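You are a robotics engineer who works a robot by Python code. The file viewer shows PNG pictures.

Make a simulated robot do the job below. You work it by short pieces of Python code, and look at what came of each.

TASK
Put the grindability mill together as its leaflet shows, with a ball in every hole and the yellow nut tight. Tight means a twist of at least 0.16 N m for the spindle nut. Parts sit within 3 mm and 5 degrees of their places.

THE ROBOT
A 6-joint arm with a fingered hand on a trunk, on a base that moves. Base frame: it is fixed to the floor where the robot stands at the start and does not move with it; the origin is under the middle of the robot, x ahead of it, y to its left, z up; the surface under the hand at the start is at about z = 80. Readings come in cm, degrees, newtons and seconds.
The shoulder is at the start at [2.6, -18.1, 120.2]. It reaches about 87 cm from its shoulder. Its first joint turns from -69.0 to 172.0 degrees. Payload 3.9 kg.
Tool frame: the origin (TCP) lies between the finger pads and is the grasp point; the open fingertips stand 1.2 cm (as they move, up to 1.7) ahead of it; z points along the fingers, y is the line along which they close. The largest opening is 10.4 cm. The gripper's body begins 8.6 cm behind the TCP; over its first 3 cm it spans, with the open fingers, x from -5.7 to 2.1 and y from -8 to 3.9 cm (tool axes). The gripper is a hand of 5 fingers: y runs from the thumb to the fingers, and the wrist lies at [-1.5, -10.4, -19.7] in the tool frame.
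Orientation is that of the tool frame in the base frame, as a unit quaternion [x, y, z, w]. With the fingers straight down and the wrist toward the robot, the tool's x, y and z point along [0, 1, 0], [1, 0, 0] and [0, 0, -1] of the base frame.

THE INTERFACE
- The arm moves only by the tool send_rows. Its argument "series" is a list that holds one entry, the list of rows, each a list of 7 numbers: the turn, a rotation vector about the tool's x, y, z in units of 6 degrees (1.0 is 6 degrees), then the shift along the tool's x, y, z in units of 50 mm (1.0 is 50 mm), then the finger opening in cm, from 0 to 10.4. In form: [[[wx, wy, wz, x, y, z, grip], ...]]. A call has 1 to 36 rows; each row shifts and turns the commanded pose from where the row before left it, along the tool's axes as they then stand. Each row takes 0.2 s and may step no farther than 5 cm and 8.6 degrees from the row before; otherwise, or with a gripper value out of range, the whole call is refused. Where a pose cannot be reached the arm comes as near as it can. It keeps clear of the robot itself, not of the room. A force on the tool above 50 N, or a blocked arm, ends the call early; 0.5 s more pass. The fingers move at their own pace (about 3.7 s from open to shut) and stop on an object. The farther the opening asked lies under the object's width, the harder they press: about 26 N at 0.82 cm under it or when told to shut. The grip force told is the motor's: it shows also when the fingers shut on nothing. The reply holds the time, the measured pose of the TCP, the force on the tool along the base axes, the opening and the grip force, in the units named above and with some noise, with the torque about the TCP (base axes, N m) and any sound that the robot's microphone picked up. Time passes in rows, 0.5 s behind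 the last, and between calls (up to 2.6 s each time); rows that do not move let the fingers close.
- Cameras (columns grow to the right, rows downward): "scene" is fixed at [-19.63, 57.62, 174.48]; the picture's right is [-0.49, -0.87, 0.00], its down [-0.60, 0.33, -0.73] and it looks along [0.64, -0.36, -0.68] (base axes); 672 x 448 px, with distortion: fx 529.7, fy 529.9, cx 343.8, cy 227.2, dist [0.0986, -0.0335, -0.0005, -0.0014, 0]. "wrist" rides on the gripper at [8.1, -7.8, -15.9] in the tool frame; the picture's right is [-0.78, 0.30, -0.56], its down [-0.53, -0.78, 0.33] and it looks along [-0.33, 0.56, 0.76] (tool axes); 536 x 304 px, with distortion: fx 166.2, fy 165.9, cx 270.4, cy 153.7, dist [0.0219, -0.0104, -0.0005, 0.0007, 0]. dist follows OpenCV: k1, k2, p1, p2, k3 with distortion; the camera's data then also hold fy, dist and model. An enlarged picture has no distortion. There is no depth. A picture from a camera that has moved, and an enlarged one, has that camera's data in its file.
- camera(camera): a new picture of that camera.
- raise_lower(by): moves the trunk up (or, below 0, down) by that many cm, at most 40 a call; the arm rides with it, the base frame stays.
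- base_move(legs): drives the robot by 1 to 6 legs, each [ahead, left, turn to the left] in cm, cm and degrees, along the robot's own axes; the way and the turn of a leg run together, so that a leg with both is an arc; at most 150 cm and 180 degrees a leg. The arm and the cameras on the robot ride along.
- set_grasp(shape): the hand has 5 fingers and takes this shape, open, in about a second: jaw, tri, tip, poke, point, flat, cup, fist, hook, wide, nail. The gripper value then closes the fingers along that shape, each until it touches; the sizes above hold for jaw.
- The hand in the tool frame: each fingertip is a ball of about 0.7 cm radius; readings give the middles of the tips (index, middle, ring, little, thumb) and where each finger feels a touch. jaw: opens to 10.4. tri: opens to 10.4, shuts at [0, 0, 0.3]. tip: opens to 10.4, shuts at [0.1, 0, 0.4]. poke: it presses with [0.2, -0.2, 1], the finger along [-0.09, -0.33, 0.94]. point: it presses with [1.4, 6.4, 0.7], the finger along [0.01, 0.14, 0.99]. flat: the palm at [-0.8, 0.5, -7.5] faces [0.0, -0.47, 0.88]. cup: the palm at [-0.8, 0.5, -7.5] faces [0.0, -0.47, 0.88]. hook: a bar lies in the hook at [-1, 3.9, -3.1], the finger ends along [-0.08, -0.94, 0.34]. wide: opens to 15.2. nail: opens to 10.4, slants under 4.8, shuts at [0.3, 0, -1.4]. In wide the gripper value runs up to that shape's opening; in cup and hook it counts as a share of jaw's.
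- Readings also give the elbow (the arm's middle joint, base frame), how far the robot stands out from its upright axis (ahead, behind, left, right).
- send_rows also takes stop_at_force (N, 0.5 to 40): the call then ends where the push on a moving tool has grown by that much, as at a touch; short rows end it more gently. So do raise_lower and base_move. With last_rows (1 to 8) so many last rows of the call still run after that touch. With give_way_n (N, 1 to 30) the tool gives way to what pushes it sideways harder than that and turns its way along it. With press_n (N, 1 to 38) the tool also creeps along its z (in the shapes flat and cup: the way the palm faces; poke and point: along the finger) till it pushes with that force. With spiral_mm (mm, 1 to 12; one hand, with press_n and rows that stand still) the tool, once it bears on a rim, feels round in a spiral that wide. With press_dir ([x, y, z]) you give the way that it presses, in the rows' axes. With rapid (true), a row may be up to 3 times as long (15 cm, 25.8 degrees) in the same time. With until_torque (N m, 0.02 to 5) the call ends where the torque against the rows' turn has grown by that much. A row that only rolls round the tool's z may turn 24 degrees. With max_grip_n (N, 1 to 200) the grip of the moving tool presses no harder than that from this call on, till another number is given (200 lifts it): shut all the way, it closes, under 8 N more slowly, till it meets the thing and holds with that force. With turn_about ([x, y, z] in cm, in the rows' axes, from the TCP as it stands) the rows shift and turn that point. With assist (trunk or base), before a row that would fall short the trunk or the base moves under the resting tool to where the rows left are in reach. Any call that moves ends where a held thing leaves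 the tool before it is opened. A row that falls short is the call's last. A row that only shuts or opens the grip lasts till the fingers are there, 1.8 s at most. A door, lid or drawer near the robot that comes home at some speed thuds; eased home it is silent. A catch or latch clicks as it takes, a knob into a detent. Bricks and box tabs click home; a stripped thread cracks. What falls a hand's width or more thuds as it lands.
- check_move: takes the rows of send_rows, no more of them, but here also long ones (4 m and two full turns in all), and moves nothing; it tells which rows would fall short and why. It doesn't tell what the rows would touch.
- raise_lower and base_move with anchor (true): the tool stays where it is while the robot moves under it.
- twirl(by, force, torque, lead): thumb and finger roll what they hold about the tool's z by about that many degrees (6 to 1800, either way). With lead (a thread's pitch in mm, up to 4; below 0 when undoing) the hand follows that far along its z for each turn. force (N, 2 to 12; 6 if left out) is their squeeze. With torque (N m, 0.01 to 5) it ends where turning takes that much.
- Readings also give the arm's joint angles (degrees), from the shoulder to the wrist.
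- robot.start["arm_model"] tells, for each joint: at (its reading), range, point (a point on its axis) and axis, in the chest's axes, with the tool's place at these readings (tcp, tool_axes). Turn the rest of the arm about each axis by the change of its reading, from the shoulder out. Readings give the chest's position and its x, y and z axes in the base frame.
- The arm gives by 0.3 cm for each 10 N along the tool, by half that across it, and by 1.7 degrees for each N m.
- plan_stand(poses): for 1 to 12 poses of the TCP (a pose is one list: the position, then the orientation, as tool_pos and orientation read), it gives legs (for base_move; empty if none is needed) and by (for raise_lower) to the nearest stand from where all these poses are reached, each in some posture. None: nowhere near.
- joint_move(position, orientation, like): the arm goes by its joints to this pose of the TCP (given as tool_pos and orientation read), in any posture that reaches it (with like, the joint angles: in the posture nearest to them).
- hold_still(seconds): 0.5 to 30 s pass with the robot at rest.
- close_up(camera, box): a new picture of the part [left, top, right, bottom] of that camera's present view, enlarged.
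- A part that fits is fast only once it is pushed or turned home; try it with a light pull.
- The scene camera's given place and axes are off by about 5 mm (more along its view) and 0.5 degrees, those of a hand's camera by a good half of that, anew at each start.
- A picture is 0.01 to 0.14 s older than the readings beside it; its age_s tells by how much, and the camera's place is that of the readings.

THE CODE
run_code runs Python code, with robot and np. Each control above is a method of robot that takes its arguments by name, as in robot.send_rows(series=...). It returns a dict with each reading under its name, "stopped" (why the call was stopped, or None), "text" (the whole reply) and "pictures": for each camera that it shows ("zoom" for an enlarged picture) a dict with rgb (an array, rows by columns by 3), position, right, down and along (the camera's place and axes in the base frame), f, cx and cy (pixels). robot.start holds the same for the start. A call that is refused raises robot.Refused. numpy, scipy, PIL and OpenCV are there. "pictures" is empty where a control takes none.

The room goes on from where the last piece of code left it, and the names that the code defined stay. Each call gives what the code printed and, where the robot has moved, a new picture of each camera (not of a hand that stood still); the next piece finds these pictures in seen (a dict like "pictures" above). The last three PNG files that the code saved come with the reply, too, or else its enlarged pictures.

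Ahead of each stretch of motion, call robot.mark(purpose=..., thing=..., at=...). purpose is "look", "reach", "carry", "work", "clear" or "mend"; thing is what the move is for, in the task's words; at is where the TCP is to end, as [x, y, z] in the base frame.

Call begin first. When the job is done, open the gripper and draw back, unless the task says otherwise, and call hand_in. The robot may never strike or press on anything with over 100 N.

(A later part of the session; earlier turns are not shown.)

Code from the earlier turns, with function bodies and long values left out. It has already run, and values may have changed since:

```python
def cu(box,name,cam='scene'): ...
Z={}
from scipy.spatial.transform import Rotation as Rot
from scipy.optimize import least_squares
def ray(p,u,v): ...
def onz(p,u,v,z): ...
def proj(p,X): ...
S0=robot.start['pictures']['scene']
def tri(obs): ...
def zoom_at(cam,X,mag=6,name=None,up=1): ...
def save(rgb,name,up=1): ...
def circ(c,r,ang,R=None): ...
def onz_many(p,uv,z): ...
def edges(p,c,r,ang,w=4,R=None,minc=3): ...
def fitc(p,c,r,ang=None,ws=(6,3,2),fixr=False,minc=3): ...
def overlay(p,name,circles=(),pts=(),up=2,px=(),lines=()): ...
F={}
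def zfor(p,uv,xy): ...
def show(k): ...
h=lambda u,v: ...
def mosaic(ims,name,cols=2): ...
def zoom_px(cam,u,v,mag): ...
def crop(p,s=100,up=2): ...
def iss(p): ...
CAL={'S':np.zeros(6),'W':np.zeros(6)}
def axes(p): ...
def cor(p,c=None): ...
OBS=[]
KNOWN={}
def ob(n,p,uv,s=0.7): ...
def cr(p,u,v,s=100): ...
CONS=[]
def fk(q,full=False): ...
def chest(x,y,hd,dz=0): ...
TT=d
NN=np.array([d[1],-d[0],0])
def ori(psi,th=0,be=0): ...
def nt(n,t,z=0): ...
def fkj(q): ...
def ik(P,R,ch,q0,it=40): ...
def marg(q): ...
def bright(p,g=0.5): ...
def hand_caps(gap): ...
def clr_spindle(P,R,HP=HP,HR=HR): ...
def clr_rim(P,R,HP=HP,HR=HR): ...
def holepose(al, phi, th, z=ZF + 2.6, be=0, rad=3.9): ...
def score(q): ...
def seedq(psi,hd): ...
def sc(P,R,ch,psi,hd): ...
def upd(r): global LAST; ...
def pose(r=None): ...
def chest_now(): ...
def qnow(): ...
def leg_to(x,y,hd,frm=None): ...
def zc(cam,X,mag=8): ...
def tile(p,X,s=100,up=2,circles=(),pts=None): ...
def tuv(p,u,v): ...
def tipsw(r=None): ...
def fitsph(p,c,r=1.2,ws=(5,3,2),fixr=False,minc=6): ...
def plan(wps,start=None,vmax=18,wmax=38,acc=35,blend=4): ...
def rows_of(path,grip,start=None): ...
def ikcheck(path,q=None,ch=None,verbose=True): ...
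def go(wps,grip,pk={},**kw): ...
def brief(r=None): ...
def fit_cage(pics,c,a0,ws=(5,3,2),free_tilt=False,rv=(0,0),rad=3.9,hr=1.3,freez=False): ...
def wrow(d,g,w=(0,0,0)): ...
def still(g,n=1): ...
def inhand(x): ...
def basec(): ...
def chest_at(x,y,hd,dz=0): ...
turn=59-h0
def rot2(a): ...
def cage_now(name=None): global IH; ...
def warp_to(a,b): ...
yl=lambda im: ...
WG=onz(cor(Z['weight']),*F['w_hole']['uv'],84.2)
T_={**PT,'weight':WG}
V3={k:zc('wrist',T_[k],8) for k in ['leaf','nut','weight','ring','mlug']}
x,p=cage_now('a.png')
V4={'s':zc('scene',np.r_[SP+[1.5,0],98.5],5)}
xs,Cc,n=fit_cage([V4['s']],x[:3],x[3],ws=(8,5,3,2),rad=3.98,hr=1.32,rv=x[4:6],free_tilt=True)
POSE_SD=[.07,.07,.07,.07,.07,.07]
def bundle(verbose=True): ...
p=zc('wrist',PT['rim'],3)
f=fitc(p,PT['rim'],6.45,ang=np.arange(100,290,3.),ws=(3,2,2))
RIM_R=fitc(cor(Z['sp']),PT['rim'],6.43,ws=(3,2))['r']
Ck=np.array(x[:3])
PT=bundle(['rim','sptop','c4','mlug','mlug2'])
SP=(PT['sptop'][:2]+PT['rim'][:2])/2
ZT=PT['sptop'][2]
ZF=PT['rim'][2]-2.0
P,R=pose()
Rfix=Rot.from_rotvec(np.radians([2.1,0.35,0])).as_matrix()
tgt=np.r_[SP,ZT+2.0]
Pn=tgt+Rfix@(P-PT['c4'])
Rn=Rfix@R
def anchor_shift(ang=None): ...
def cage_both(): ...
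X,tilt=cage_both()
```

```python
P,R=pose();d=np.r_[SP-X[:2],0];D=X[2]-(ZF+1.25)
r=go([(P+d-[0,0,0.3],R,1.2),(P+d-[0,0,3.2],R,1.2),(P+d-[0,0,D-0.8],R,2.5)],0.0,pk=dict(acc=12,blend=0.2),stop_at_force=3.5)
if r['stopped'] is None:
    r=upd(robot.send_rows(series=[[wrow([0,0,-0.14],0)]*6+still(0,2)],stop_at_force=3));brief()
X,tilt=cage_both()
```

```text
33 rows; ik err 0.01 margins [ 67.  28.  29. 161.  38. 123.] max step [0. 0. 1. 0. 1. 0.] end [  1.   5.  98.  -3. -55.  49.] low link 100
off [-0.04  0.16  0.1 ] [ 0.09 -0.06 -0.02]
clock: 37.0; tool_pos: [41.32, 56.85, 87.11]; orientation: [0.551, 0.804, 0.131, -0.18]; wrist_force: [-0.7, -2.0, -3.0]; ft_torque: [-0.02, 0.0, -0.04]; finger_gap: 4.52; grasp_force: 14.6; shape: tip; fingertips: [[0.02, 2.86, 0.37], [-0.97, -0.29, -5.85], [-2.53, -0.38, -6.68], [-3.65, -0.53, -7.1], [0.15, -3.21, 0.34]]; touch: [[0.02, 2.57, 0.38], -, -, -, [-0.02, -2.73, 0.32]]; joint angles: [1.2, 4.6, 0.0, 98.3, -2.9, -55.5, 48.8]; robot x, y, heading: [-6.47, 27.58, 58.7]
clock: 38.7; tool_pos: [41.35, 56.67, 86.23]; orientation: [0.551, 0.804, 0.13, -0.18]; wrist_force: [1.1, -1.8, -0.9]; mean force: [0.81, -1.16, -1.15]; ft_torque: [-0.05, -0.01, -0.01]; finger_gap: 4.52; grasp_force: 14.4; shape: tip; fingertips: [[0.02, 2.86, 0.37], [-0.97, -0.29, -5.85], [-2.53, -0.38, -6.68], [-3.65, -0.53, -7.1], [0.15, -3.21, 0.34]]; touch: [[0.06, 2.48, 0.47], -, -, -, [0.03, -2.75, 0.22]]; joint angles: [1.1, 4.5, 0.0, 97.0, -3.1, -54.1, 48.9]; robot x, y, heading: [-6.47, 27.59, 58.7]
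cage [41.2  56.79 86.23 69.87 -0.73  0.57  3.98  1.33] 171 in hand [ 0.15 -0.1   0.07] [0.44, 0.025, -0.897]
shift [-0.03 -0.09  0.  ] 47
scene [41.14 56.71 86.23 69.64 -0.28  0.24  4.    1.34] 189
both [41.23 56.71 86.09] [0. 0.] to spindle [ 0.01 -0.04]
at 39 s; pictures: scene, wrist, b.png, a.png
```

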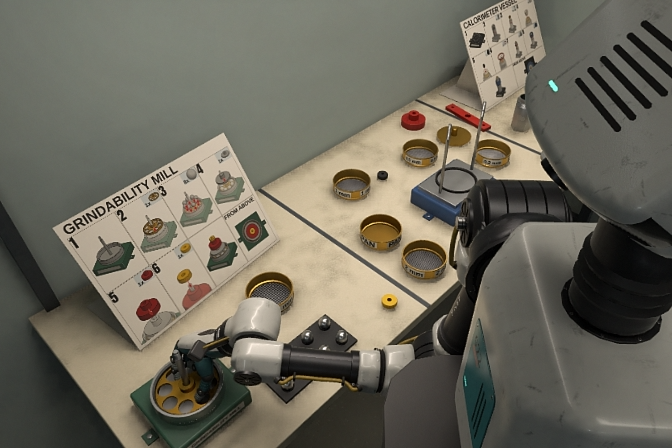

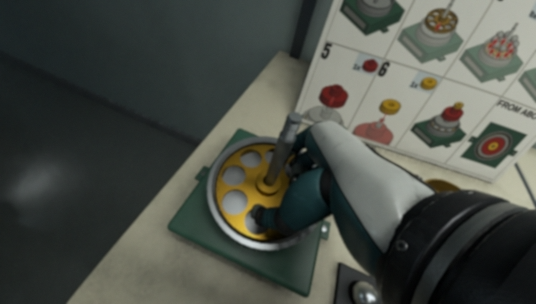

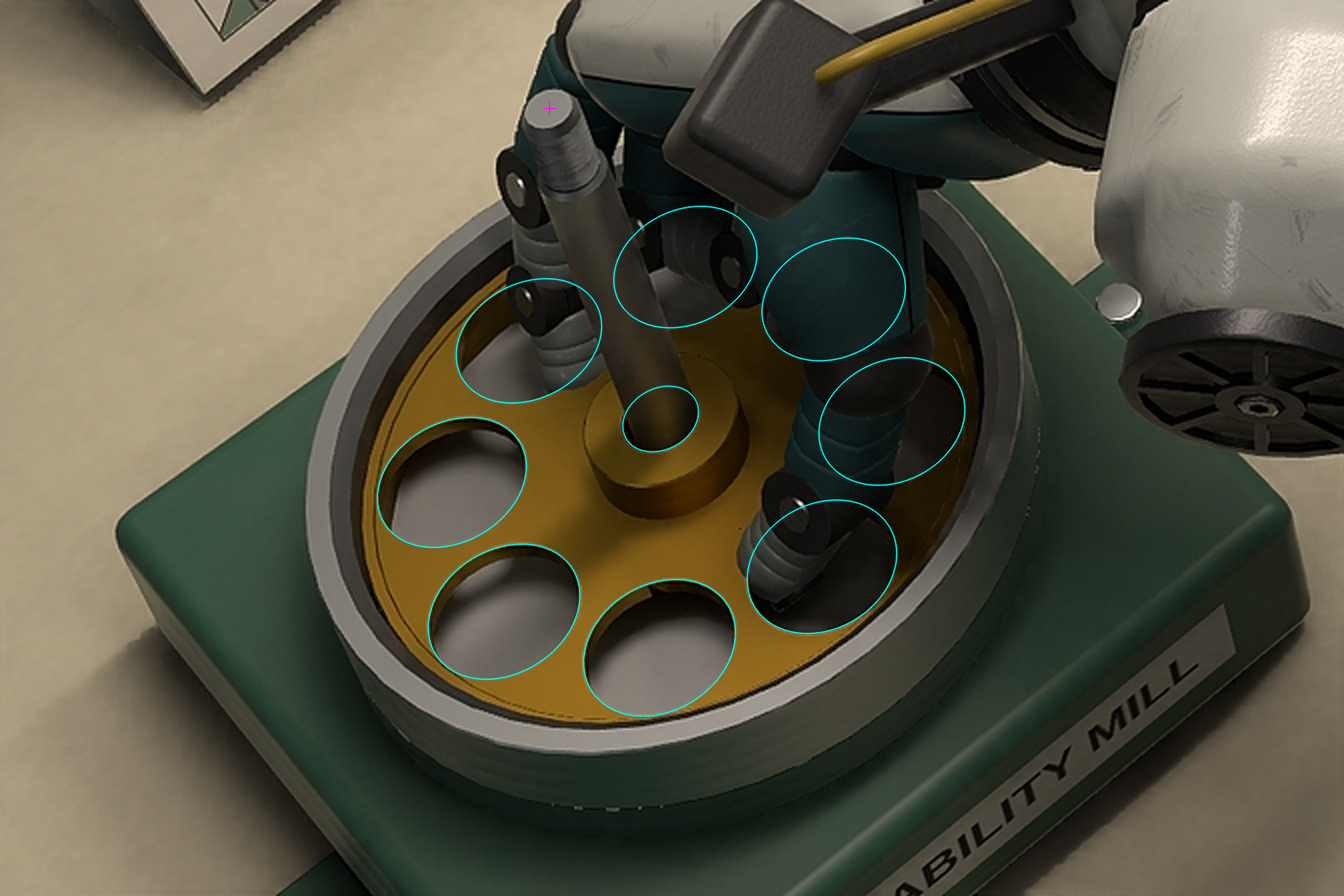

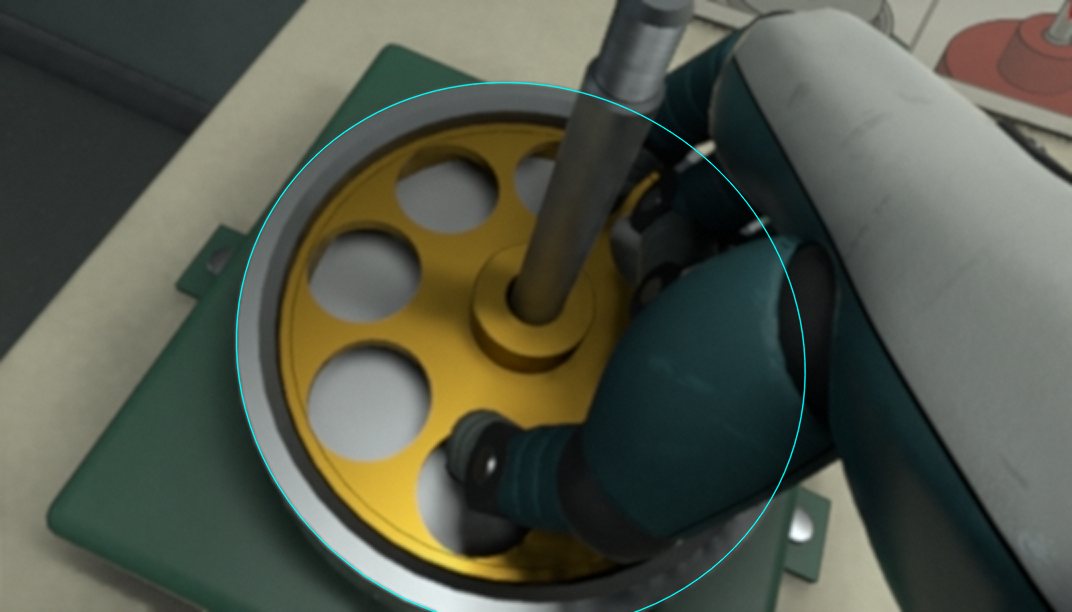

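```python
def hand_caps(gap):
    g=gap/2+0.75
    C=[((0.05,g,0.3),(0.2,0.8*g+1.0,-1.4),0.72),((0.2,0.8*g+1.0,-1.4),(0.5,0.5*g+1.9,-3.8),0.9),((0.5,0.5*g+1.9,-3.8),(1.0,2.6,-7.6),1.1),
       ((0,-g,0.25),(0,-0.65*g-1.4,-1.7),0.78),((0,-0.65*g-1.4,-1.7),(0,-0.3*g-2.8,-4.9),1.05),((0.2,-0.3*g-2.7,-5.7),(0.4,-3.0,-9),1.8),
       ((-0.42,-g-0.05,1.03),(0.42,-g-0.05,1.03),0.1),
       ((-0.9,-0.35,-5.0),(-0.9,0.4,-3.1),0.85),((-0.9,0.4,-3.1),(-0.9,2.6,-3.8),0.95),((-0.9,2.6,-3.8),(-0.9,3,-8),1.),
       ((-2.5,-0.7,-5.7),(-2.55,0.1,-3.7),0.85),((-2.55,0.1,-3.7),(-2.7,2.3,-4.3),0.95),
       ((-3.6,-0.8,-6.2),(-3.9,0.0,-4.4),0.85),((-3.9,0.0,-4.4),(-4.3,1.8,-5.0),0.95),((-4.3,1.8,-5.0),(-4.7,2,-8.5),1.1)]
    for x in (0.8,-1,-2.7,-4.3): C.append(((x,2.4,-8.2),(x,-4.5,-12.2),1.55))
    C.append(((-1.5,-6.5,-14.5),(-1.5,-10.4,-19.7),4.5));C.append(((8.1,-7.8,-16.5),(8.5,-9,-18),2.3))
    P=[];Rr=[]
    for a,b,r in C:
        for s in np.linspace(0,1,6): P.append(np.array(a)*(1-s)+np.array(b)*s);Rr.append(r)
    return np.array(P),np.array(Rr)
ps=zc('scene',np.r_[SP,90]+[0,-3,0],4);P,R=pose();HP_,HR_=hand_caps(4.5)
def facing(p,c):
    d=c-p['position'];d/=np.linalg.norm(d);a=np.cross(d,[0,0,1.]);a/=np.linalg.norm(a);return np.c_[a,np.cross(d,a),d]
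overlay(ps,'a.png',[(P+R@q,r_,facing(ps,P+R@q)) for i,(q,r_) in enumerate(zip(HP_,HR_)) if i%6 in (0,5) and i<100])
# regular tray grid
Bm=np.array([PT['b%d'%i] for i in range(8)]);zb=Bm[:,2].mean()
G=np.array([[1,i%4-1.5,i//4-.5] for i in range(8)]);co=np.linalg.lstsq(G,Bm[:,:2],rcond=None)[0];BALL=np.c_[G@co,np.full(8,zb)];print(BALL,np.abs(BALL-Bm).max(0))
SIEVE=onz(cor(S0),269,289,83.6);print(SIEVE)
ZF=84.87;PLATE=ZF+1.25
BP=np.array([0.03,-0.03,0.12])
def cyl(W,c,r,top): 
    a=np.linalg.norm(W[:,:2]-np.array(c)[:2],axis=1)-r;b=W[:,2]-top
    return np.where((a<0)&(b<0),np.maximum(a,b),np.hypot(np.maximum(a,0),np.maximum(b,0)))
def clear(P,R,gap,tray=(),placed=(),ball=False):
    HP,HR=hand_caps_c(round(gap,1))
    if ball: HP=np.r_[HP,[BP]];HR=np.r_[HR,1.25]
    W=P+HP@R.T;d=np.linalg.norm(W[:,:2]-SP,axis=1);o={}
    o['spindle']=(cyl(W,SP,0.6,ZT)-HR).min()
    o['rim']=(np.hypot(np.maximum(np.abs(d-6.18)-0.27,0),np.maximum(W[:,2]-86.92,0))-HR).min()
    n=len(W)-int(ball)
    o['plate']=min((cyl(W[:n],SP,5.7,PLATE)-HR[:n]).min(),(cyl(W,SP,1.4,PLATE+1.1)-HR).min())
    o['placed']=min([(np.linalg.norm(W-b,axis=1)-HR-1.25).min() for b in placed]+[9])
    o['tray']=min([(np.linalg.norm(W-b,axis=1)-HR-1.25).min() for b in tray]+[9])
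    q=np.c_[np.abs((W[:,:2]-SP)@NN[:2])-8.2,np.abs((W[:,:2]-SP)@TT[:2])-8.2,W[:,2]-84.3]
    o['other']=min((cyl(W,SIEVE,5.4,84)-HR).min(),(np.linalg.norm(np.maximum(q,0),axis=1)-HR).min())
    return o
import functools;hand_caps_c=functools.lru_cache(None)(hand_caps)
A0=24.8
def hole(al,z=None): return np.r_[SP+4.0*np.array([np.cos(np.radians(al)),np.sin(np.radians(al))]),ZF+1.25 if z is None else z]
ch=chest_now();hd=59
def options(al,placed,cands):
    out=[]
    for phi,th in cands:
        psi=(al+90+phi-60+180)%360-120;R=ori(psi,th)
        for z in np.arange(2.1,4.2,0.1):
            P=hole(al,ZF+z)-R@BP;cs=[clear(P,R,g,placed=placed) for g in (2.3,3.1)]
            if min(min(c['rim'],c['plate'],c['placed']) for c in cs)>0.12: break
        s,q=sc(P,R,ch,psi,hd);out.append('(phi %d th %d psi %d: z %.1f sp %.1f j %.0f)'%(phi,th,psi,z,min(c['spindle'] for c in cs),s))
    return out
placed=[]
for k in [2,3,4,1,0,7,6,5]:
    al=A0+45*k
    c=[(p_,-38) for p_ in (150,165,180,195,210)] if k in (2,3,4) else [(p_,14) for p_ in (-30,-15,0,15,30)]
    print(al,*options(al,placed,c));placed.append(hole(al))
```

```text
[[40.15 41.25 82.12]
 [41.56 36.45 82.12]
 [42.97 31.66 82.12]
 [44.38 26.86 82.12]
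 [35.07 39.81 82.12]
 [36.49 35.01 82.12]
 [37.9  30.22 82.12]
 [39.31 25.42 82.12]] [0.03 0.01 0.1 ]
[57.64 33.9  83.6 ]
114.8 (phi 150 th -38 psi -5: z 2.9 sp 1.5 j -7) (phi 165 th -38 psi 9: z 2.5 sp 2.0 j 14) (phi 180 th -38 psi 24: z 2.5 sp 2.1 j 12) (phi 195 th -38 psi 39: z 2.6 sp 2.2 j 11) (phi 210 th -38 psi 54: z 3.0 sp 1.9 j 11)
159.8 (phi 150 th -38 psi 39: z 3.4 sp 1.5 j 7) (phi 165 th -38 psi 54: z 3.4 sp 2.0 j 7) (phi 180 th -38 psi 69: z 3.2 sp 2.1 j 9) (phi 195 th -38 psi 84: z 2.6 sp 2.2 j 14) (phi 210 th -38 psi 99: z 3.0 sp 1.9 j 22)
204.8 (phi 150 th -38 psi 84: z 3.4 sp 1.5 j 16) (phi 165 th -38 psi 99: z 3.4 sp 2.0 j 21) (phi 180 th -38 psi 114: z 3.2 sp 2.1 j 18) (phi 195 th -38 psi 129: z 2.6 sp 2.2 j 20) (phi 210 th -38 psi 144: z 3.0 sp 1.9 j 23)
69.8 (phi -30 th 14 psi 129: z 3.0 sp 2.1 j 13) (phi -15 th 14 psi 144: z 2.5 sp 2.6 j -8) (phi 0 th 14 psi 159: z 3.2 sp 3.0 j -9) (phi 15 th 14 psi 174: z 3.4 sp 2.6 j -10) (phi 30 th 14 psi 189: z 3.4 sp 2.1 j -11)
24.8 (phi -30 th 14 psi 84: z 3.0 sp 2.1 j 52) (phi -15 th 14 psi 99: z 2.5 sp 2.6 j 48) (phi 0 th 14 psi 114: z 3.2 sp 3.0 j 36) (phi 15 th 14 psi 129: z 3.4 sp 2.6 j 7) (phi 30 th 14 psi 144: z 3.4 sp 2.1 j -8)
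339.8 (phi -30 th 14 psi 39: z 3.0 sp 2.1 j 34) (phi -15 th 14 psi 54: z 2.5 sp 2.6 j 36) (phi 0 th 14 psi 69: z 3.2 sp 3.0 j 39) (phi 15 th 14 psi 84: z 3.4 sp 2.6 j 46) (phi 30 th 14 psi 99: z 3.4 sp 2.1 j 48)
294.8 (phi -30 th 14 psi -5: z 3.0 sp 2.1 j 31) (phi -15 th 14 psi 9: z 2.5 sp 2.6 j 31) (phi 0 th 14 psi 24: z 3.2 sp 3.0 j 28) (phi 15 th 14 psi 39: z 3.4 sp 2.6 j 26) (phi 30 th 14 psi 54: z 3.4 sp 2.1 j 28)
249.8 (phi -30 th 14 psi -50: z 3.6 sp 2.1 j 17) (phi -15 th 14 psi -35: z 3.5 sp 2.6 j 18) (phi 0 th 14 psi -20: z 3.3 sp 3.0 j 20) (phi 15 th 14 psi -5: z 3.4 sp 2.6 j 24) (phi 30 th 14 psi 9: z 3.4 sp 2.1 j 27)
at 39 s; pictures: a.png
```

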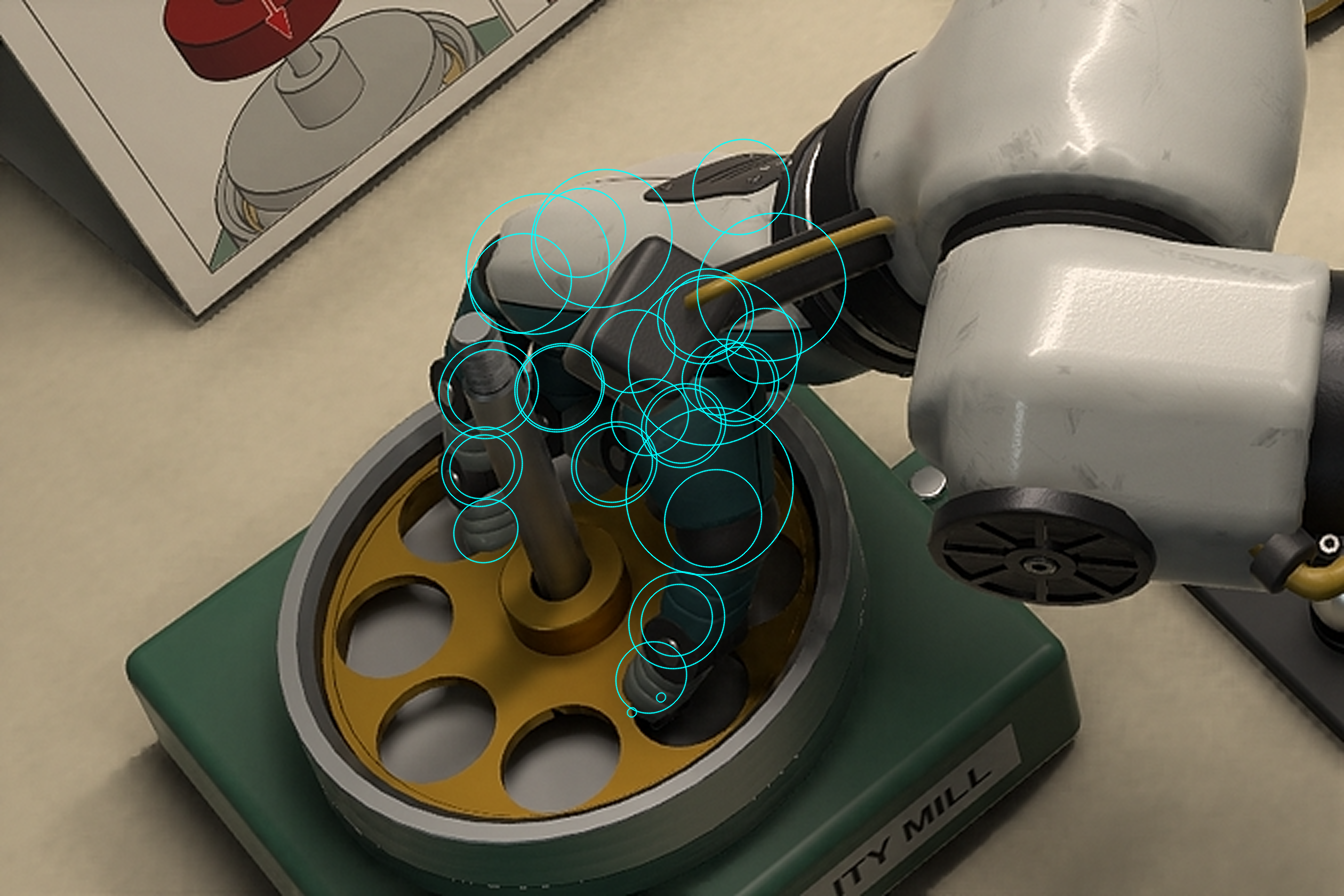

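```python
SEQ=[(5,20,14),(6,15,14),(7,12,14),(1,-35,14),(0,-15,14),(2,195,-38),(3,200,-38),(4,165,-38)]
ORDER=[0,4,1,5,2,6,3,7]
def place_ori(k,phi,th): 
    psi=(A0+45*k+90+phi-60+180)%360-120;return psi,ori(psi,th)
def rel_z(k,R,placed):
    for z in np.arange(2.1,4.2,0.05):
        P=hole(A0+45*k,ZF+z)-R@BP;cs=[clear(P,R,g,placed=placed) for g in (2.3,3.1)]
        if min(min(c['rim'],c['plate'],c['placed']) for c in cs)>0.12: return ZF+z
PICK=[];left=list(ORDER);Rprev=pose()[1]
ang=lambda A,B:np.degrees(Rot.from_matrix(A.T@B).magnitude())
for (k,phi,th),bi in zip(SEQ,ORDER):
    left.remove(bi);psi,Rp=place_ori(k,phi,th);best=None
    for ps_ in np.arange(-30,131,5):
        for t_ in (-25,-12,0,14):
            R=ori(ps_,t_);P=BALL[bi]-R@BP;c=clear(P,R,3.7,tray=BALL[left]);s,q=sc(P,R,ch,ps_,hd)
            if c['tray']<0.4 or c['spindle']<3 or c['other']<1 or c['rim']<1.5 or min(marg(q))<10 or s<0: continue
            cost=ang(R,Rp)**2+ang(R,Rprev)**2
            if best is None or cost<best[0]: best=(cost,ps_,t_,c,q)
    print(bi,'->',k,round(psi),best[1:3],{a:round(float(v),1) for a,v in best[3].items()},np.round(best[4]));PICK.append(best[1:3]);Rprev=Rp
def pathclear(path,gap,q=None,ch=None,**kw):
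    q=qnow() if q is None else q;ch=ch or chest_now();o={};G=np.broadcast_to(gap,(len(path),))
    for i,(P,R) in enumerate(path):
        for Pm in ([P] if i==0 else [P,(P+path[i-1][0])/2]):
            for a,v in clear(Pm,R,float(G[i]),**kw).items(): o[a]=min(o.get(a,99),v)
        q,e,pts=ik(P,R,ch,q);u=pts[4]-pts[3];ax=ch[1]@fkj(q)[2][3:,3]/20;end=pts[3]+ax*(u@ax)
        W=np.array([pts[2]+s*(end-pts[2]) for s in np.linspace(0,1,8)]+[pts[4]])
        o['arm']=min(o.get('arm',99),cyl(W,SP,0.6,ZT).min()-6.5,W[:,2].min()-6.5-84)
    return {a:round(float(v),2) for a,v in o.items()},q
def slerp(A,B,s): return A@Rot.from_rotvec(s*Rot.from_matrix(A.T@B).as_rotvec()).as_matrix()
def pol(al,r,z): return np.r_[SP+r*np.array([np.cos(np.radians(al)),np.sin(np.radians(al))]),z]
VIA={5:[],6:[],7:[],0:[(335,7)],1:[(330,7.5),(30,6)],2:[(215,8),(150,6.5)],3:[(220,8)],4:[]}
def route(k,Rp,zr,B,Rb):
    """ball-centre points from the tray to the hole"""
    zt=90.2;pts=[B,B+[0,0,3.6],np.r_[B[:2]+0.25*(SP-B[:2]),zt-0.8]]+[pol(a,r_,zt) for a,r_ in VIA[k]]+[hole(A0+45*k,zt),hole(A0+45*k,zr)]
    L=np.r_[0,np.cumsum([np.linalg.norm(a-b) for a,b in zip(pts[1:],pts[:-1])])]
    e=3 if VIA[k] and k in (2,3) else len(pts)-2
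    s=np.clip((L-L[1]*0.7)/(L[e]-L[1]*0.7),0,1);Rs=[slerp(Rb,Rp,x) for x in s]
    return [(p-R@BP,R) for p,R in zip(pts,Rs)]
placed=[];left=list(ORDER)
for n,((k,phi,th),bi) in enumerate(zip(SEQ,ORDER)):
    left.remove(bi);psi,Rp=place_ori(k,phi,th);zr=rel_z(k,Rp,placed);W=route(k,Rp,zr,BALL[bi],ori(*PICK[n]))
    path=plan(W[1:],start=W[0]);q0=sc(*W[0],ch,PICK[n][0],hd)[1]
    print('to',k,'rel %.2f'%(zr-ZF),pathclear(path,2.3,q0,tray=BALL[left],placed=placed,ball=True)[0]);e,m,Qs=ikcheck(path,q0)
    placed.append(hole(A0+45*k))
    if n<7:
        W=route(k,Rp,zr,BALL[left[0]],ori(*PICK[n+1]))[::-1];path=plan(W[1:],start=W[0])
        print('  back',pathclear(path,3.4,Qs[-1],tray=BALL[left],placed=placed)[0]);ikcheck(path,Qs[-1])
```

```text
0 -> 5 0 (np.int64(10), 14) {'spindle': 13.5, 'rim': 7.8, 'plate': 8.6, 'placed': 9.0, 'tray': 0.5, 'other': 5.2} [-18.  11. 106. -15. -56.  65.]
4 -> 6 40 (np.int64(20), 14) {'spindle': 14.8, 'rim': 8.9, 'plate': 9.7, 'placed': 9.0, 'tray': 1.3, 'other': 5.3} [-26.   8. 113. -12. -52.  54.]
1 -> 7 82 (np.int64(60), 14) {'spindle': 16.1, 'rim': 10.3, 'plate': 11.0, 'placed': 9.0, 'tray': 1.3, 'other': 4.4} [-28.  44. 107.  47. -37.  11.]
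5 -> 1 125 (np.int64(115), 14) {'spindle': 14.7, 'rim': 9.1, 'plate': 10.0, 'placed': 9.0, 'tray': 0.4, 'other': 7.4} [-14.  45. 100.  82. -70. -54.]
2 -> 0 100 (np.int64(115), 14) {'spindle': 19.0, 'rim': 13.3, 'plate': 14.2, 'placed': 9.0, 'tray': 0.4, 'other': 4.1} [-10.  51.  86.  91. -73. -65.]
6 -> 2 40 (np.int64(70), -12) {'spindle': 21.5, 'rim': 15.7, 'plate': 16.4, 'placed': 9.0, 'tray': 1.2, 'other': 10.6} [-42.  34. 117.   5. -37.  13.]
3 -> 3 90 (np.int64(65), -25) {'spindle': 23.7, 'rim': 18.0, 'plate': 18.8, 'placed': 9.0, 'tray': 1.4, 'other': 6.9} [-41.  37. 108. -14. -35.  28.]
7 -> 4 100 (np.int64(90), -25) {'spindle': 26.6, 'rim': 20.8, 'plate': 21.5, 'placed': 9.0, 'tray': 9.0, 'other': 12.2} [-54.  46. 108. -22. -13.  28.]
to 5 rel 2.80 {'spindle': 2.15, 'rim': 0.35, 'plate': 0.46, 'placed': 9.0, 'tray': 1.27, 'other': 2.12, 'arm': 8.52}
8 rows; ik err 0.01 margins [ 48.  17.  30. 133.  41. 107.] max step [6. 6. 5. 6. 6. 2.] end [  2.  -5.  98. -31. -70.  65.] low link 97
  back {'spindle': 2.54, 'rim': 0.42, 'plate': 1.04, 'placed': 1.11, 'tray': 0.39, 'other': 2.86, 'arm': 8.47}
9 rows; ik err 0.01 margins [ 40.  17.  24. 133.  41. 108.] max step [7. 4. 6. 5. 6. 4.] end [-26.   8. 113. -12. -52.  54.] low link 97
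to 6 rel 2.80 {'spindle': 2.15, 'rim': 0.46, 'plate': 0.46, 'placed': 0.21, 'tray': 1.87, 'other': 2.12, 'arm': 9.13}
9 rows; ik err 0.01 margins [ 40.  32.  22. 152.  47. 118.] max step [6. 1. 6. 5. 5. 5.] end [  2.  14. 102.  11. -64.  27.] low link 97
  back {'spindle': 2.75, 'rim': 0.6, 'plate': 1.15, 'placed': 0.58, 'tray': 0.39, 'other': 2.97, 'arm': 10.5}
9 rows; ik err 0.01 margins [ 35.  37.  27. 117.  47. 141.] max step [ 8. 10.  5.  7. 10.  8.] end [-28.  44. 107.  47. -37.  11.] low link 97
to 7 rel 2.95 {'spindle': 2.15, 'rim': 0.61, 'plate': 0.61, 'placed': 0.23, 'tray': 1.75, 'other': 2.27, 'arm': 9.51}
10 rows; ik err 0.01 margins [ 36.  47.  30. 110.  40. 150.] max step [10.  6.  8.  3. 10.  8.] end [ 17.  24.  84.  50. -73. -22.] low link 97
  back {'spindle': 1.5, 'rim': 0.72, 'plate': 1.23, 'placed': 0.56, 'tray': 0.39, 'other': 3.05, 'arm': 9.99}
11 rows; ik err 0.01 margins [ 49.  47.  35.  79.  39. 118.] max step [6. 6. 5. 6. 3. 8.] end [-14.  45. 100.  82. -70. -54.] low link 97
to 1 rel 3.05 {'spindle': 1.92, 'rim': 0.31, 'plate': 0.71, 'placed': 1.98, 'tray': 1.16, 'other': 2.37, 'arm': 8.79}
13 rows; ik err 0.01 margins [50. 37. 32. 79. 17. 97.] max step [10.  6. 14.  6.  8.  6.] end [ 46.  14.  41.  49. -92. -72.] low link 97
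  back {'spindle': 1.9, 'rim': 0.74, 'plate': 1.29, 'placed': 1.3, 'tray': 0.39, 'other': 3.15, 'arm': 9.23}
14 rows; ik err 0.01 margins [54. 37. 32. 69. 17. 97.] max step [ 9.  6. 12.  6.  7.  6.] end [-10.  51.  86.  91. -73. -65.] low link 97
to 0 rel 3.45 {'spindle': 2.15, 'rim': 0.92, 'plate': 1.11, 'placed': 0.38, 'tray': 1.15, 'other': 2.77, 'arm': 9.54}
12 rows; ik err 0.01 margins [ 53.  43.  47.  69.  29. 108.] max step [8. 6. 7. 6. 5. 6.] end [ 30.  20.  67.  53. -83. -43.] low link 97
  back {'spindle': 2.72, 'rim': 1.31, 'plate': 1.77, 'placed': 0.69, 'tray': 0.39, 'other': 3.59, 'arm': 9.27}
13 rows; ik err 0.01 margins [ 21.  43.  19. 109.  31. 129.] max step [10.  6. 11. 11.  7. 10.] end [-42.  34. 117.   5. -37.  13.] low link 98
to 2 rel 2.55 {'spindle': 2.15, 'rim': 0.31, 'plate': 0.24, 'placed': 0.2, 'tray': 1.64, 'other': 1.87, 'arm': 8.79}
14 rows; ik err 0.01 margins [ 22.   1.  18.  95.  45. 145.] max step [10. 14.  9. 14. 12. 10.] end [ 21. -16.  62. -65. -67.  27.] low link 98
  back {'spindle': 2.16, 'rim': 0.56, 'plate': 0.94, 'placed': 0.58, 'tray': 0.39, 'other': 2.76, 'arm': 6.37}
15 rows; ik err 0.01 margins [ 22.   1.  24.  95.  45. 139.] max step [ 9. 12.  9. 10. 10. 11.] end [-41.  37. 108. -14. -35.  28.] low link 97
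to 3 rel 2.70 {'spindle': 2.15, 'rim': 0.32, 'plate': 0.39, 'placed': 0.41, 'tray': 1.77, 'other': 2.02, 'arm': 6.95}
14 rows; ik err 0.01 margins [ 21.  10.  22. 145.  60. 124.] max step [ 6. 10.  6.  4.  5. 14.] end [  0. -12.  98. -19. -48. -44.] low link 97
  back {'spindle': 2.17, 'rim': 0.57, 'plate': 1.04, 'placed': 0.81, 'tray': 0.39, 'other': 2.86, 'arm': 6.36}
14 rows; ik err 0.01 margins [  3.  10.  17. 104.  60.  90.] max step [10. 15.  9. 32. 10. 46.] end [-54.  46. 108. -22. -13.  28.] low link 97
to 4 rel 3.35 {'spindle': 1.92, 'rim': 0.9, 'plate': 1.04, 'placed': 0.29, 'tray': 9.0, 'other': 2.67, 'arm': 6.69}
13 rows; ik err 0.01 margins [  1.  18.  18. 103.  58.  88.] max step [11. 16.  9. 38.  9. 54.] end [ -5.  -5. 108.  -2. -52. -57.] low link 97
at 39 s; pictures: none, as the robot has not moved
```

```python
SEQ=[(5,17,14),(6,13,14),(7,13,14),(1,-35,14),(0,-15,14),(2,203,-36),(3,197,-36),(4,165,-36)]
VIA={5:[],6:[],7:[],0:[(335,6.5)],1:[(330,7),(30,5.3)],2:[(222,6.5),(160,4.9)],3:[(220,6.5)],4:[]}
def make_picks(ORDER,verbose=False):
    PICK=[];left=list(ORDER);Rprev=pose()[1];tot=0
    for (k,phi,th),bi in zip(SEQ,ORDER):
        left.remove(bi);psi,Rp=place_ori(k,phi,th);best=None
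        for (ps_,t_),(R,P,q) in CAND[bi].items():
            cost=ang(R,Rp)**2+ang(R,Rprev)**2
            if best is not None and cost>=best[0]: continue
            if clear(P,R,3.7,tray=BALL[left])['tray']<0.6: continue
            best=(cost,ps_,t_,q)
        if verbose: print(bi,'->',k,round(psi),best[1:3],np.round(best[3]))
        PICK.append(best[1:3]);Rprev=Rp;tot+=best[0]
    return PICK,tot
CAND={}
for bi in range(8):
    CAND[bi]={}
    for ps_ in range(-30,131,5):
        for t_ in (-25,-12,0,14):
            R=ori(ps_,t_);P=BALL[bi]-R@BP;c=clear(P,R,3.7);s,q=sc(P,R,ch,ps_,hd)
            if c['spindle']<3 or c['other']<1 or c['rim']<1.5 or min(marg(q))<15 or s<15: continue
            CAND[bi][(ps_,t_)]=(R,P,q)
for O in ([4,7,6,5,3,0,1,2],[4,7,6,3,5,2,1,0],[7,6,5,4,3,2,1,0],[4,7,3,6,5,2,1,0]): print(O,make_picks(O))
ORDER=[4,7,6,5,3,2,1,0];PICK,_=make_picks(ORDER,True)
placed=[];left=list(ORDER)
for n,((k,phi,th),bi) in enumerate(zip(SEQ,ORDER)):
    left.remove(bi);psi,Rp=place_ori(k,phi,th);zr=rel_z(k,Rp,placed);W=route(k,Rp,zr,BALL[bi],ori(*PICK[n]))
    path=plan(W[1:],start=W[0]);q0=sc(*W[0],ch,PICK[n][0],hd)[1]
    print('to',k,'rel %.2f'%(zr-ZF),pathclear(path,2.3,q0,tray=BALL[left],placed=placed,ball=True)[0]);e,m,Qs=ikcheck(path,q0)
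    placed.append(hole(A0+45*k))
    if n<7:
        W=route(k,Rp,zr,BALL[left[0]],ori(*PICK[n+1]))[::-1];path=plan(W[1:],start=W[0])
        print('  back',pathclear(path,3.4,Qs[-1],tray=BALL[left],placed=placed)[0]);ikcheck(path,Qs[-1])
```

```text
[4, 7, 6, 5, 3, 0, 1, 2] ([(5, 14), (5, 14), (45, 14), (105, 14), (130, 14), (75, -12), (65, -25), (90, -25)], np.float64(8852.824153483372))
[4, 7, 6, 3, 5, 2, 1, 0] ([(5, 14), (5, 14), (45, 14), (85, 14), (110, 14), (75, -12), (65, -25), (95, -25)], np.float64(8924.87339527905))
[7, 6, 5, 4, 3, 2, 1, 0] ([(5, 14), (35, 14), (65, 14), (105, 14), (130, 14), (75, -12), (65, -25), (95, -25)], np.float64(8736.873395279055))
[4, 7, 3, 6, 5, 2, 1, 0] ([(5, 14), (5, 14), (50, 0), (85, 14), (110, 14), (75, -12), (65, -25), (95, -25)], np.float64(9054.744088554227))
4 -> 5 -3 (5, 14) [-24.   2. 111. -25. -57.  68.]
7 -> 6 38 (5, 14) [-48.  35. 113. -19. -44. 101.]
6 -> 7 83 (45, 14) [-46.  44. 113.  13. -25.  52.]
5 -> 1 125 (105, 14) [-20.  48. 103.  81. -60. -45.]
3 -> 0 100 (130, 14) [ -7.  52.  79.  92. -85. -82.]
2 -> 2 48 (75, -12) [-36.  42. 111.  19. -34.   5.]
1 -> 3 87 (65, -25) [-24.  15. 109. -12. -47.   2.]
0 -> 4 100 (95, -25) [-22.  21. 111.  19. -45. -37.]
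to 5 rel 2.70 {'spindle': 2.15, 'rim': 0.37, 'plate': 0.36, 'placed': 9.0, 'tray': 1.39, 'other': 2.02, 'arm': 8.34}
9 rows; ik err 0.01 margins [ 42.  16.  26. 130.  40. 104.] max step [6. 2. 6. 2. 6. 2.] end [  2.  -6.  97. -34. -71.  68.] low link 97
  back {'spindle': 2.66, 'rim': 0.48, 'plate': 1.04, 'placed': 1.11, 'tray': 0.39, 'other': 2.86, 'arm': 6.67}
12 rows; ik err 0.01 margins [ 14.  17.  19. 130.  39.  65.] max step [ 9.  9.  6.  5.  8. 11.] end [-48.  35. 113. -19. -44. 101.] low link 97
to 6 rel 2.90 {'spindle': 2.15, 'rim': 0.56, 'plate': 0.56, 'placed': 0.22, 'tray': 1.41, 'other': 2.22, 'arm': 7.35}
12 rows; ik err 0.01 margins [ 13.  36.  19. 145.  47.  65.] max step [ 9.  6.  5.  6.  4. 13.] end [  2.  13. 102.   9. -64.  29.] low link 97
  back {'spindle': 2.83, 'rim': 0.69, 'plate': 1.22, 'placed': 0.58, 'tray': 0.39, 'other': 3.04, 'arm': 8.58}
11 rows; ik err 0.01 margins [ 15.  36.  21. 146.  47. 101.] max step [10.  9.  5.  8. 10. 12.] end [-46.  44. 113.  13. -25.  52.] low link 97
to 7 rel 2.90 {'spindle': 2.15, 'rim': 0.56, 'plate': 0.56, 'placed': 0.22, 'tray': 1.66, 'other': 2.22, 'arm': 9.05}
12 rows; ik err 0.01 margins [ 15.  47.  23. 112.  40. 105.] max step [12.  7.  8. 15. 10. 18.] end [ 17.  24.  83.  51. -73. -23.] low link 97
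  back {'spindle': 1.54, 'rim': 0.66, 'plate': 1.18, 'placed': 0.55, 'tray': 0.39, 'other': 3.0, 'arm': 10.0}
11 rows; ik err 0.01 margins [ 44.  47.  33.  80.  39. 127.] max step [7. 6. 6. 6. 6. 7.] end [-20.  48. 103.  81. -60. -45.] low link 97
to 1 rel 3.05 {'spindle': 1.92, 'rim': 0.31, 'plate': 0.71, 'placed': 1.92, 'tray': 1.92, 'other': 2.37, 'arm': 8.79}
13 rows; ik err 0.01 margins [ 44.  37.  35.  80.  19. 100.] max step [10.  6. 14.  6.  9.  7.] end [ 46.  14.  41.  49. -92. -72.] low link 97
  back {'spindle': 1.9, 'rim': 0.74, 'plate': 1.29, 'placed': 1.3, 'tray': 0.39, 'other': 3.15, 'arm': 9.23}
15 rows; ik err 0.01 margins [56. 37. 35. 66. 13. 90.] max step [ 7.  6. 10.  6.  5.  6.] end [ -7.  52.  79.  92. -85. -82.] low link 97
to 0 rel 3.45 {'spindle': 2.15, 'rim': 0.92, 'plate': 1.11, 'placed': 0.38, 'tray': 1.35, 'other': 2.77, 'arm': 9.54}
13 rows; ik err 0.00 margins [56. 43. 52. 65. 26. 91.] max step [6. 6. 5. 6. 3. 7.] end [ 30.  20.  67.  53. -83. -44.] low link 97
  back {'spindle': 2.72, 'rim': 1.32, 'plate': 1.78, 'placed': 0.71, 'tray': 0.39, 'other': 3.6, 'arm': 9.76}
12 rows; ik err 0.01 margins [ 26.  43.  25. 109.  31. 129.] max step [11.  6. 11. 12. 10. 11.] end [-36.  42. 111.  19. -34.   5.] low link 98
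to 2 rel 2.80 {'spindle': 1.32, 'rim': 0.35, 'plate': 0.48, 'placed': 0.55, 'tray': 1.32, 'other': 2.12, 'arm': 9.78}
13 rows; ik err 0.01 margins [ 27.   3.  23. 103.  47. 155.] max step [10. 15.  8. 14. 13.  9.] end [ 17. -16.  70. -60. -62.  17.] low link 98
  back {'spindle': 1.3, 'rim': 0.62, 'plate': 1.14, 'placed': 0.98, 'tray': 0.39, 'other': 2.96, 'arm': 7.55}
12 rows; ik err 0.01 margins [ 42.   3.  28. 103.  50. 156.] max step [ 7.  9.  8. 11.  7.  5.] end [-24.  15. 109. -12. -47.   2.] low link 97
to 3 rel 2.60 {'spindle': 1.9, 'rim': 0.31, 'plate': 0.28, 'placed': 0.28, 'tray': 1.25, 'other': 1.92, 'arm': 8.19}
11 rows; ik err 0.01 margins [ 41.  10.  25. 143.  56. 128.] max step [ 5.  7.  6.  3.  4. 10.] end [  1. -12.  98. -21. -49. -40.] low link 97
  back {'spindle': 1.91, 'rim': 0.5, 'plate': 0.9, 'placed': 0.62, 'tray': 0.39, 'other': 1.91, 'arm': 10.2}
10 rows; ik err 0.01 margins [ 44.  10.  25. 143.  56. 128.] max step [ 5. 11.  6. 10.  5.  5.] end [-22.  21. 111.  19. -45. -37.] low link 97
to 4 rel 3.40 {'spindle': 1.51, 'rim': 0.93, 'plate': 1.08, 'placed': 0.33, 'tray': 9.0, 'other': 2.41, 'arm': 10.56}
9 rows; ik err 0.01 margins [ 43.  19.  24. 145.  55. 116.] max step [5. 8. 3. 5. 5. 6.] end [ -4.  -4. 109.  -0. -55. -56.] low link 97
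at 39 s; pictures: none, as the robot has not moved
```

```python
ORDER=[4,7,6,3,5,2,1,0];PICK=[(5,14),(20,14),(45,14),(85,14),(110,14),(75,-12),(65,-25),(95,-25)]
LEFT=list(ORDER);PLACED=[]
P,R=pose();Rb=ori(*PICK[0]);B=BALL[4];Pb=B-Rb@BP
out=ori(21)[:,0]*-1
wps=[(P+[0,0,3.4]+0.3*out,R),(P+[0,0,4]+7*out,slerp(R,Rb,0.3)),(Pb+[0.6,1.5,6.5],slerp(R,Rb,0.9)),(Pb+[0,0,2.6],Rb)]
path=plan(wps,vmax=14,blend=2);g=np.array([6.2 if np.linalg.norm(p[0][:2]-SP)<2 else 3.6 for p in path]);print(g)
print(pathclear(path[2:],6.2,tray=BALL[LEFT])[0]);ikcheck(path)
robot.mark(purpose='clear',thing='ball cage',at=wps[0][0].tolist())
r=upd(robot.send_rows(series=[still(6.2,1)]));brief()
if r['finger_gap']>5.8:
    robot.mark(purpose='reach',thing='ball',at=Pb.tolist())
    r=go(wps,g,pk=dict(vmax=14,blend=2))
def see_ball(B,name=None):
    p=zc('wrist',B,5);f=fitsph(p,B,1.25,ws=(8,4,2),fixr=True);X=onz(p,*f['uv'],B[2]);print('ball seen',X,X-B,f['n'])
    if name: overlay(p,name,[(f['c'],1.25,f['R'])],tipsw()[[0,4]])
    return X,f
def see_cage(name=None):
    global A0
    ps=zc('scene',np.r_[SP,87],5.5);xs,Cc,n=fit_cage([ps],np.r_[SP,PLATE],A0,ws=(8,5,3,2),rad=3.99,hr=1.33);print('cage',xs,n)
    if name: overlay(ps,name,Cc)
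    return xs
X,f=see_ball(B,'a.png');xs=see_cage('b.png')
```

```text
[6.2 6.2 3.6 3.6 3.6 3.6 3.6 3.6 3.6 3.6 3.6]
{'spindle': 3.33, 'rim': 1.86, 'plate': 2.52, 'placed': 9.0, 'tray': 0.94, 'other': 4.26, 'arm': 10.45}
11 rows; ik err 0.01 margins [ 42.  25.  24. 140.  47. 107.] max step [4. 4. 4. 5. 4. 3.] end [-24.   2. 116. -24. -62.  65.] low link 99
clock: 40.1; tool_pos: [41.34, 56.7, 86.22]; orientation: [0.551, 0.804, 0.13, -0.18]; wrist_force: [-0.3, 0.0, 1.0]; mean force: [0.2, -0.26, 0.06]; ft_torque: [-0.02, 0.05, 0.0]; finger_gap: 6.48; grasp_force: 0.1; shape: tip; fingertips: [[0.03, 3.76, 0.45], [-0.87, -0.4, -4.77], [-2.54, -0.48, -5.77], [-3.69, -0.84, -6.31], [0.05, -4.23, 0.33]]; touch: [-, -, -, -, [-0.47, -4.54, 1.14]]; joint angles: [1.1, 4.6, 0.0, 96.9, -3.0, -54.1, 48.9]; robot x, y, heading: [-6.47, 27.59, 58.7]
11 rows; ik err 0.01 margins [ 42.  25.  24. 140.  47. 106.] max step [4. 4. 4. 5. 4. 3.] end [-24.   2. 116. -24. -61.  66.] low link 99
off [-0.07  0.04 -0.03] [-0.01  0.01  0.23]
clock: 43.5; tool_pos: [35.04, 39.8, 84.8]; orientation: [0.669, 0.733, 0.082, -0.09]; wrist_force: [0.3, -0.2, -0.1]; ft_torque: [-0.02, 0.01, -0.02]; finger_gap: 3.63; grasp_force: 0.0; shape: tip; fingertips: [[-0.03, 2.48, 0.42], [-0.83, -0.38, -4.67], [-2.52, -0.73, -5.62], [-3.61, -0.91, -6.19], [0.02, -2.59, 0.29]]; joint angles: [-24.0, 1.3, 0.0, 116.3, -24.2, -61.4, 64.8]; robot x, y, heading: [-6.47, 27.58, 58.7]
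ball seen [35.16 39.9  82.12] [0.09 0.08 0.  ] 50
cage [41.22 56.72 86.12 24.64  0.    0.    3.99  1.34] 235
at 43 s; pictures: scene, wrist, a.png, b.png
```

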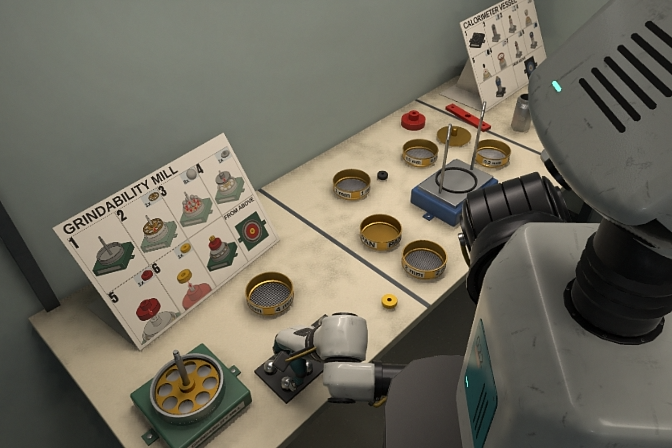

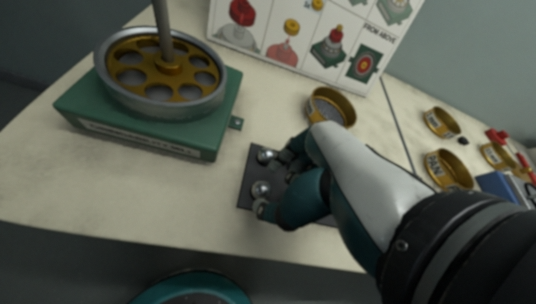

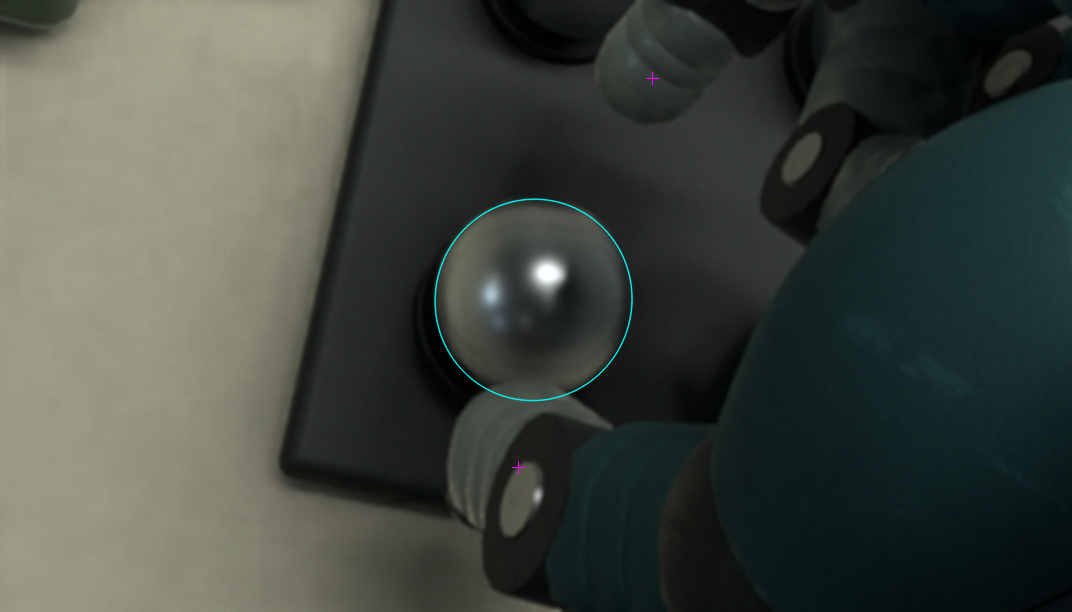

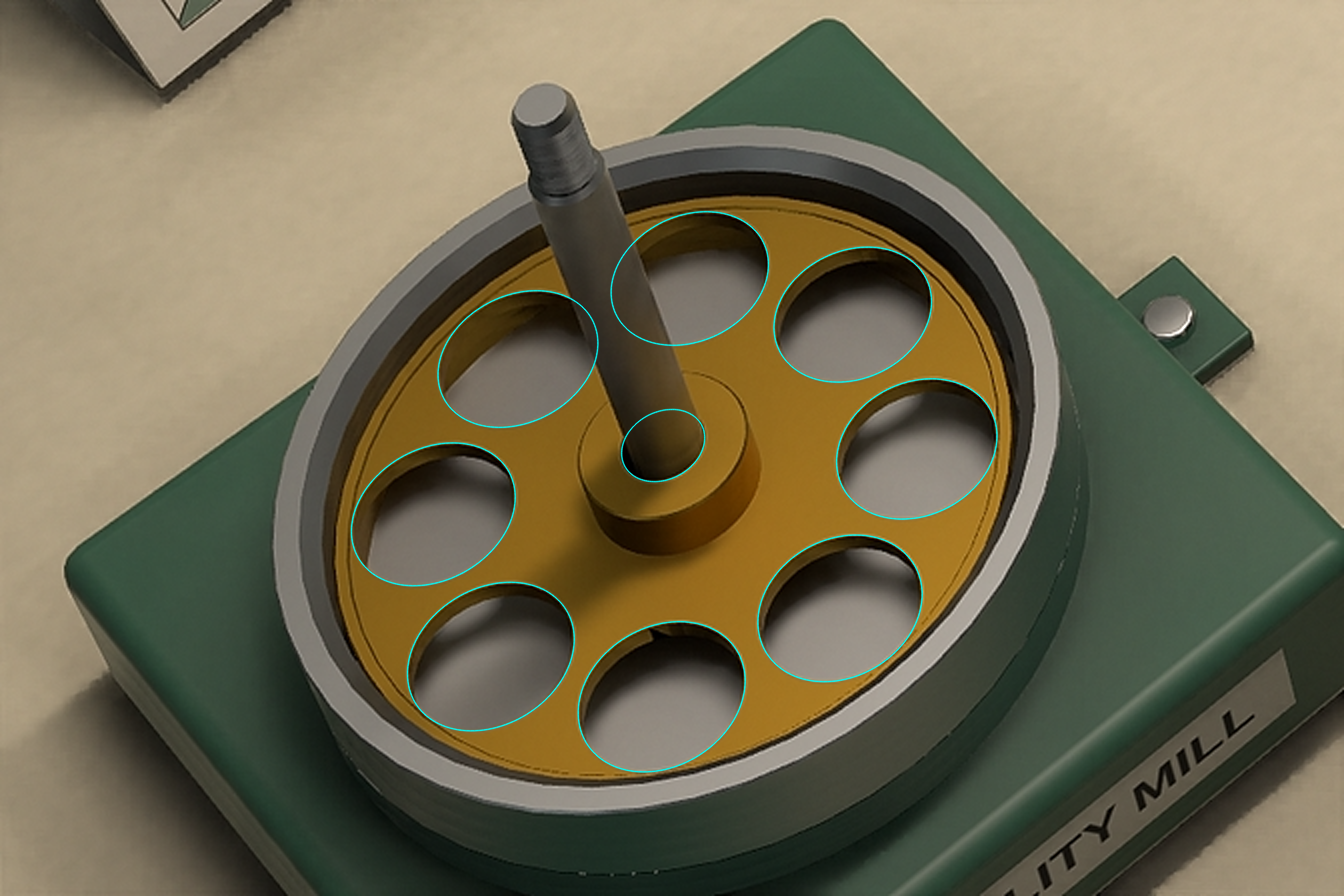

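```python
A0=xs[3];BP=np.array([0.0,-0.05,0.14])
Xb=(X*2+B)/3
r=go([(Xb-Rb@BP,Rb,5)],3.6,pk=dict(acc=14))
r=upd(robot.send_rows(series=[still(0,2)],max_grip_n=6));brief()
def ball_inhand(name=None):
    P,R=pose();B=P+R@BP;p=zc('wrist',B,6);f=fitsph(p,B,1.25,ws=(10,5,3,2),fixr=True)
    o=p['position'];c=f['c'];print('ball in hand',R.T@(c-P),f['n'])
    if name: overlay(p,name,[(f['c'],1.25,f['R'])],tipsw()[[0,4]])
    return R.T@(c-P),f,p
ball_inhand('a.png');ps=zc('scene',B,10);overlay(ps,'b.png',pts=tipsw()[[0,4]])
```

```text
5 rows; ik err 0.01 margins [ 42.  25.  29. 139.  54. 104.] max step [0. 0. 2. 0. 2. 1.] end [-23.   2. 110. -25. -57.  68.] low link 97
off [0.03 0.15 0.02] [ 0.07  0.01 -0.42]
clock: 44.8; tool_pos: [35.21, 39.99, 82.28]; orientation: [0.673, 0.729, 0.083, -0.09]; wrist_force: [-0.1, 0.0, 0.6]; ft_torque: [0.0, -0.01, -0.01]; finger_gap: 3.63; grasp_force: 0.0; shape: tip; fingertips: [[-0.03, 2.48, 0.42], [-0.83, -0.38, -4.67], [-2.52, -0.73, -5.62], [-3.61, -0.91, -6.19], [0.02, -2.59, 0.29]]; joint angles: [-23.6, 1.5, 0.0, 111.0, -25.4, -57.1, 67.9]; robot x, y, heading: [-6.47, 27.58, 58.7]
clock: 46.3; tool_pos: [35.2, 39.96, 82.24]; orientation: [0.673, 0.729, 0.083, -0.09]; wrist_force: [0.9, 0.0, -0.2]; mean force: [-0.01, -0.17, -0.04]; ft_torque: [0.01, 0.0, -0.03]; finger_gap: 2.28; grasp_force: 6.6; shape: tip; fingertips: [[-0.04, 1.79, 0.38], [-0.81, -0.3, -5.35], [-2.35, -0.65, -6.14], [-3.64, -0.77, -6.7], [-0.02, -1.9, 0.34]]; touch: [[0.01, 1.18, 0.29], -, -, -, [0.01, -1.31, 0.26]]; joint angles: [-23.7, 1.5, 0.0, 111.0, -25.4, -57.1, 67.9]; robot x, y, heading: [-6.47, 27.58, 58.7]
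ball in hand [-0.2  -0.03  0.03] 65
at 46 s; pictures: scene, wrist, a.png, b.png
```

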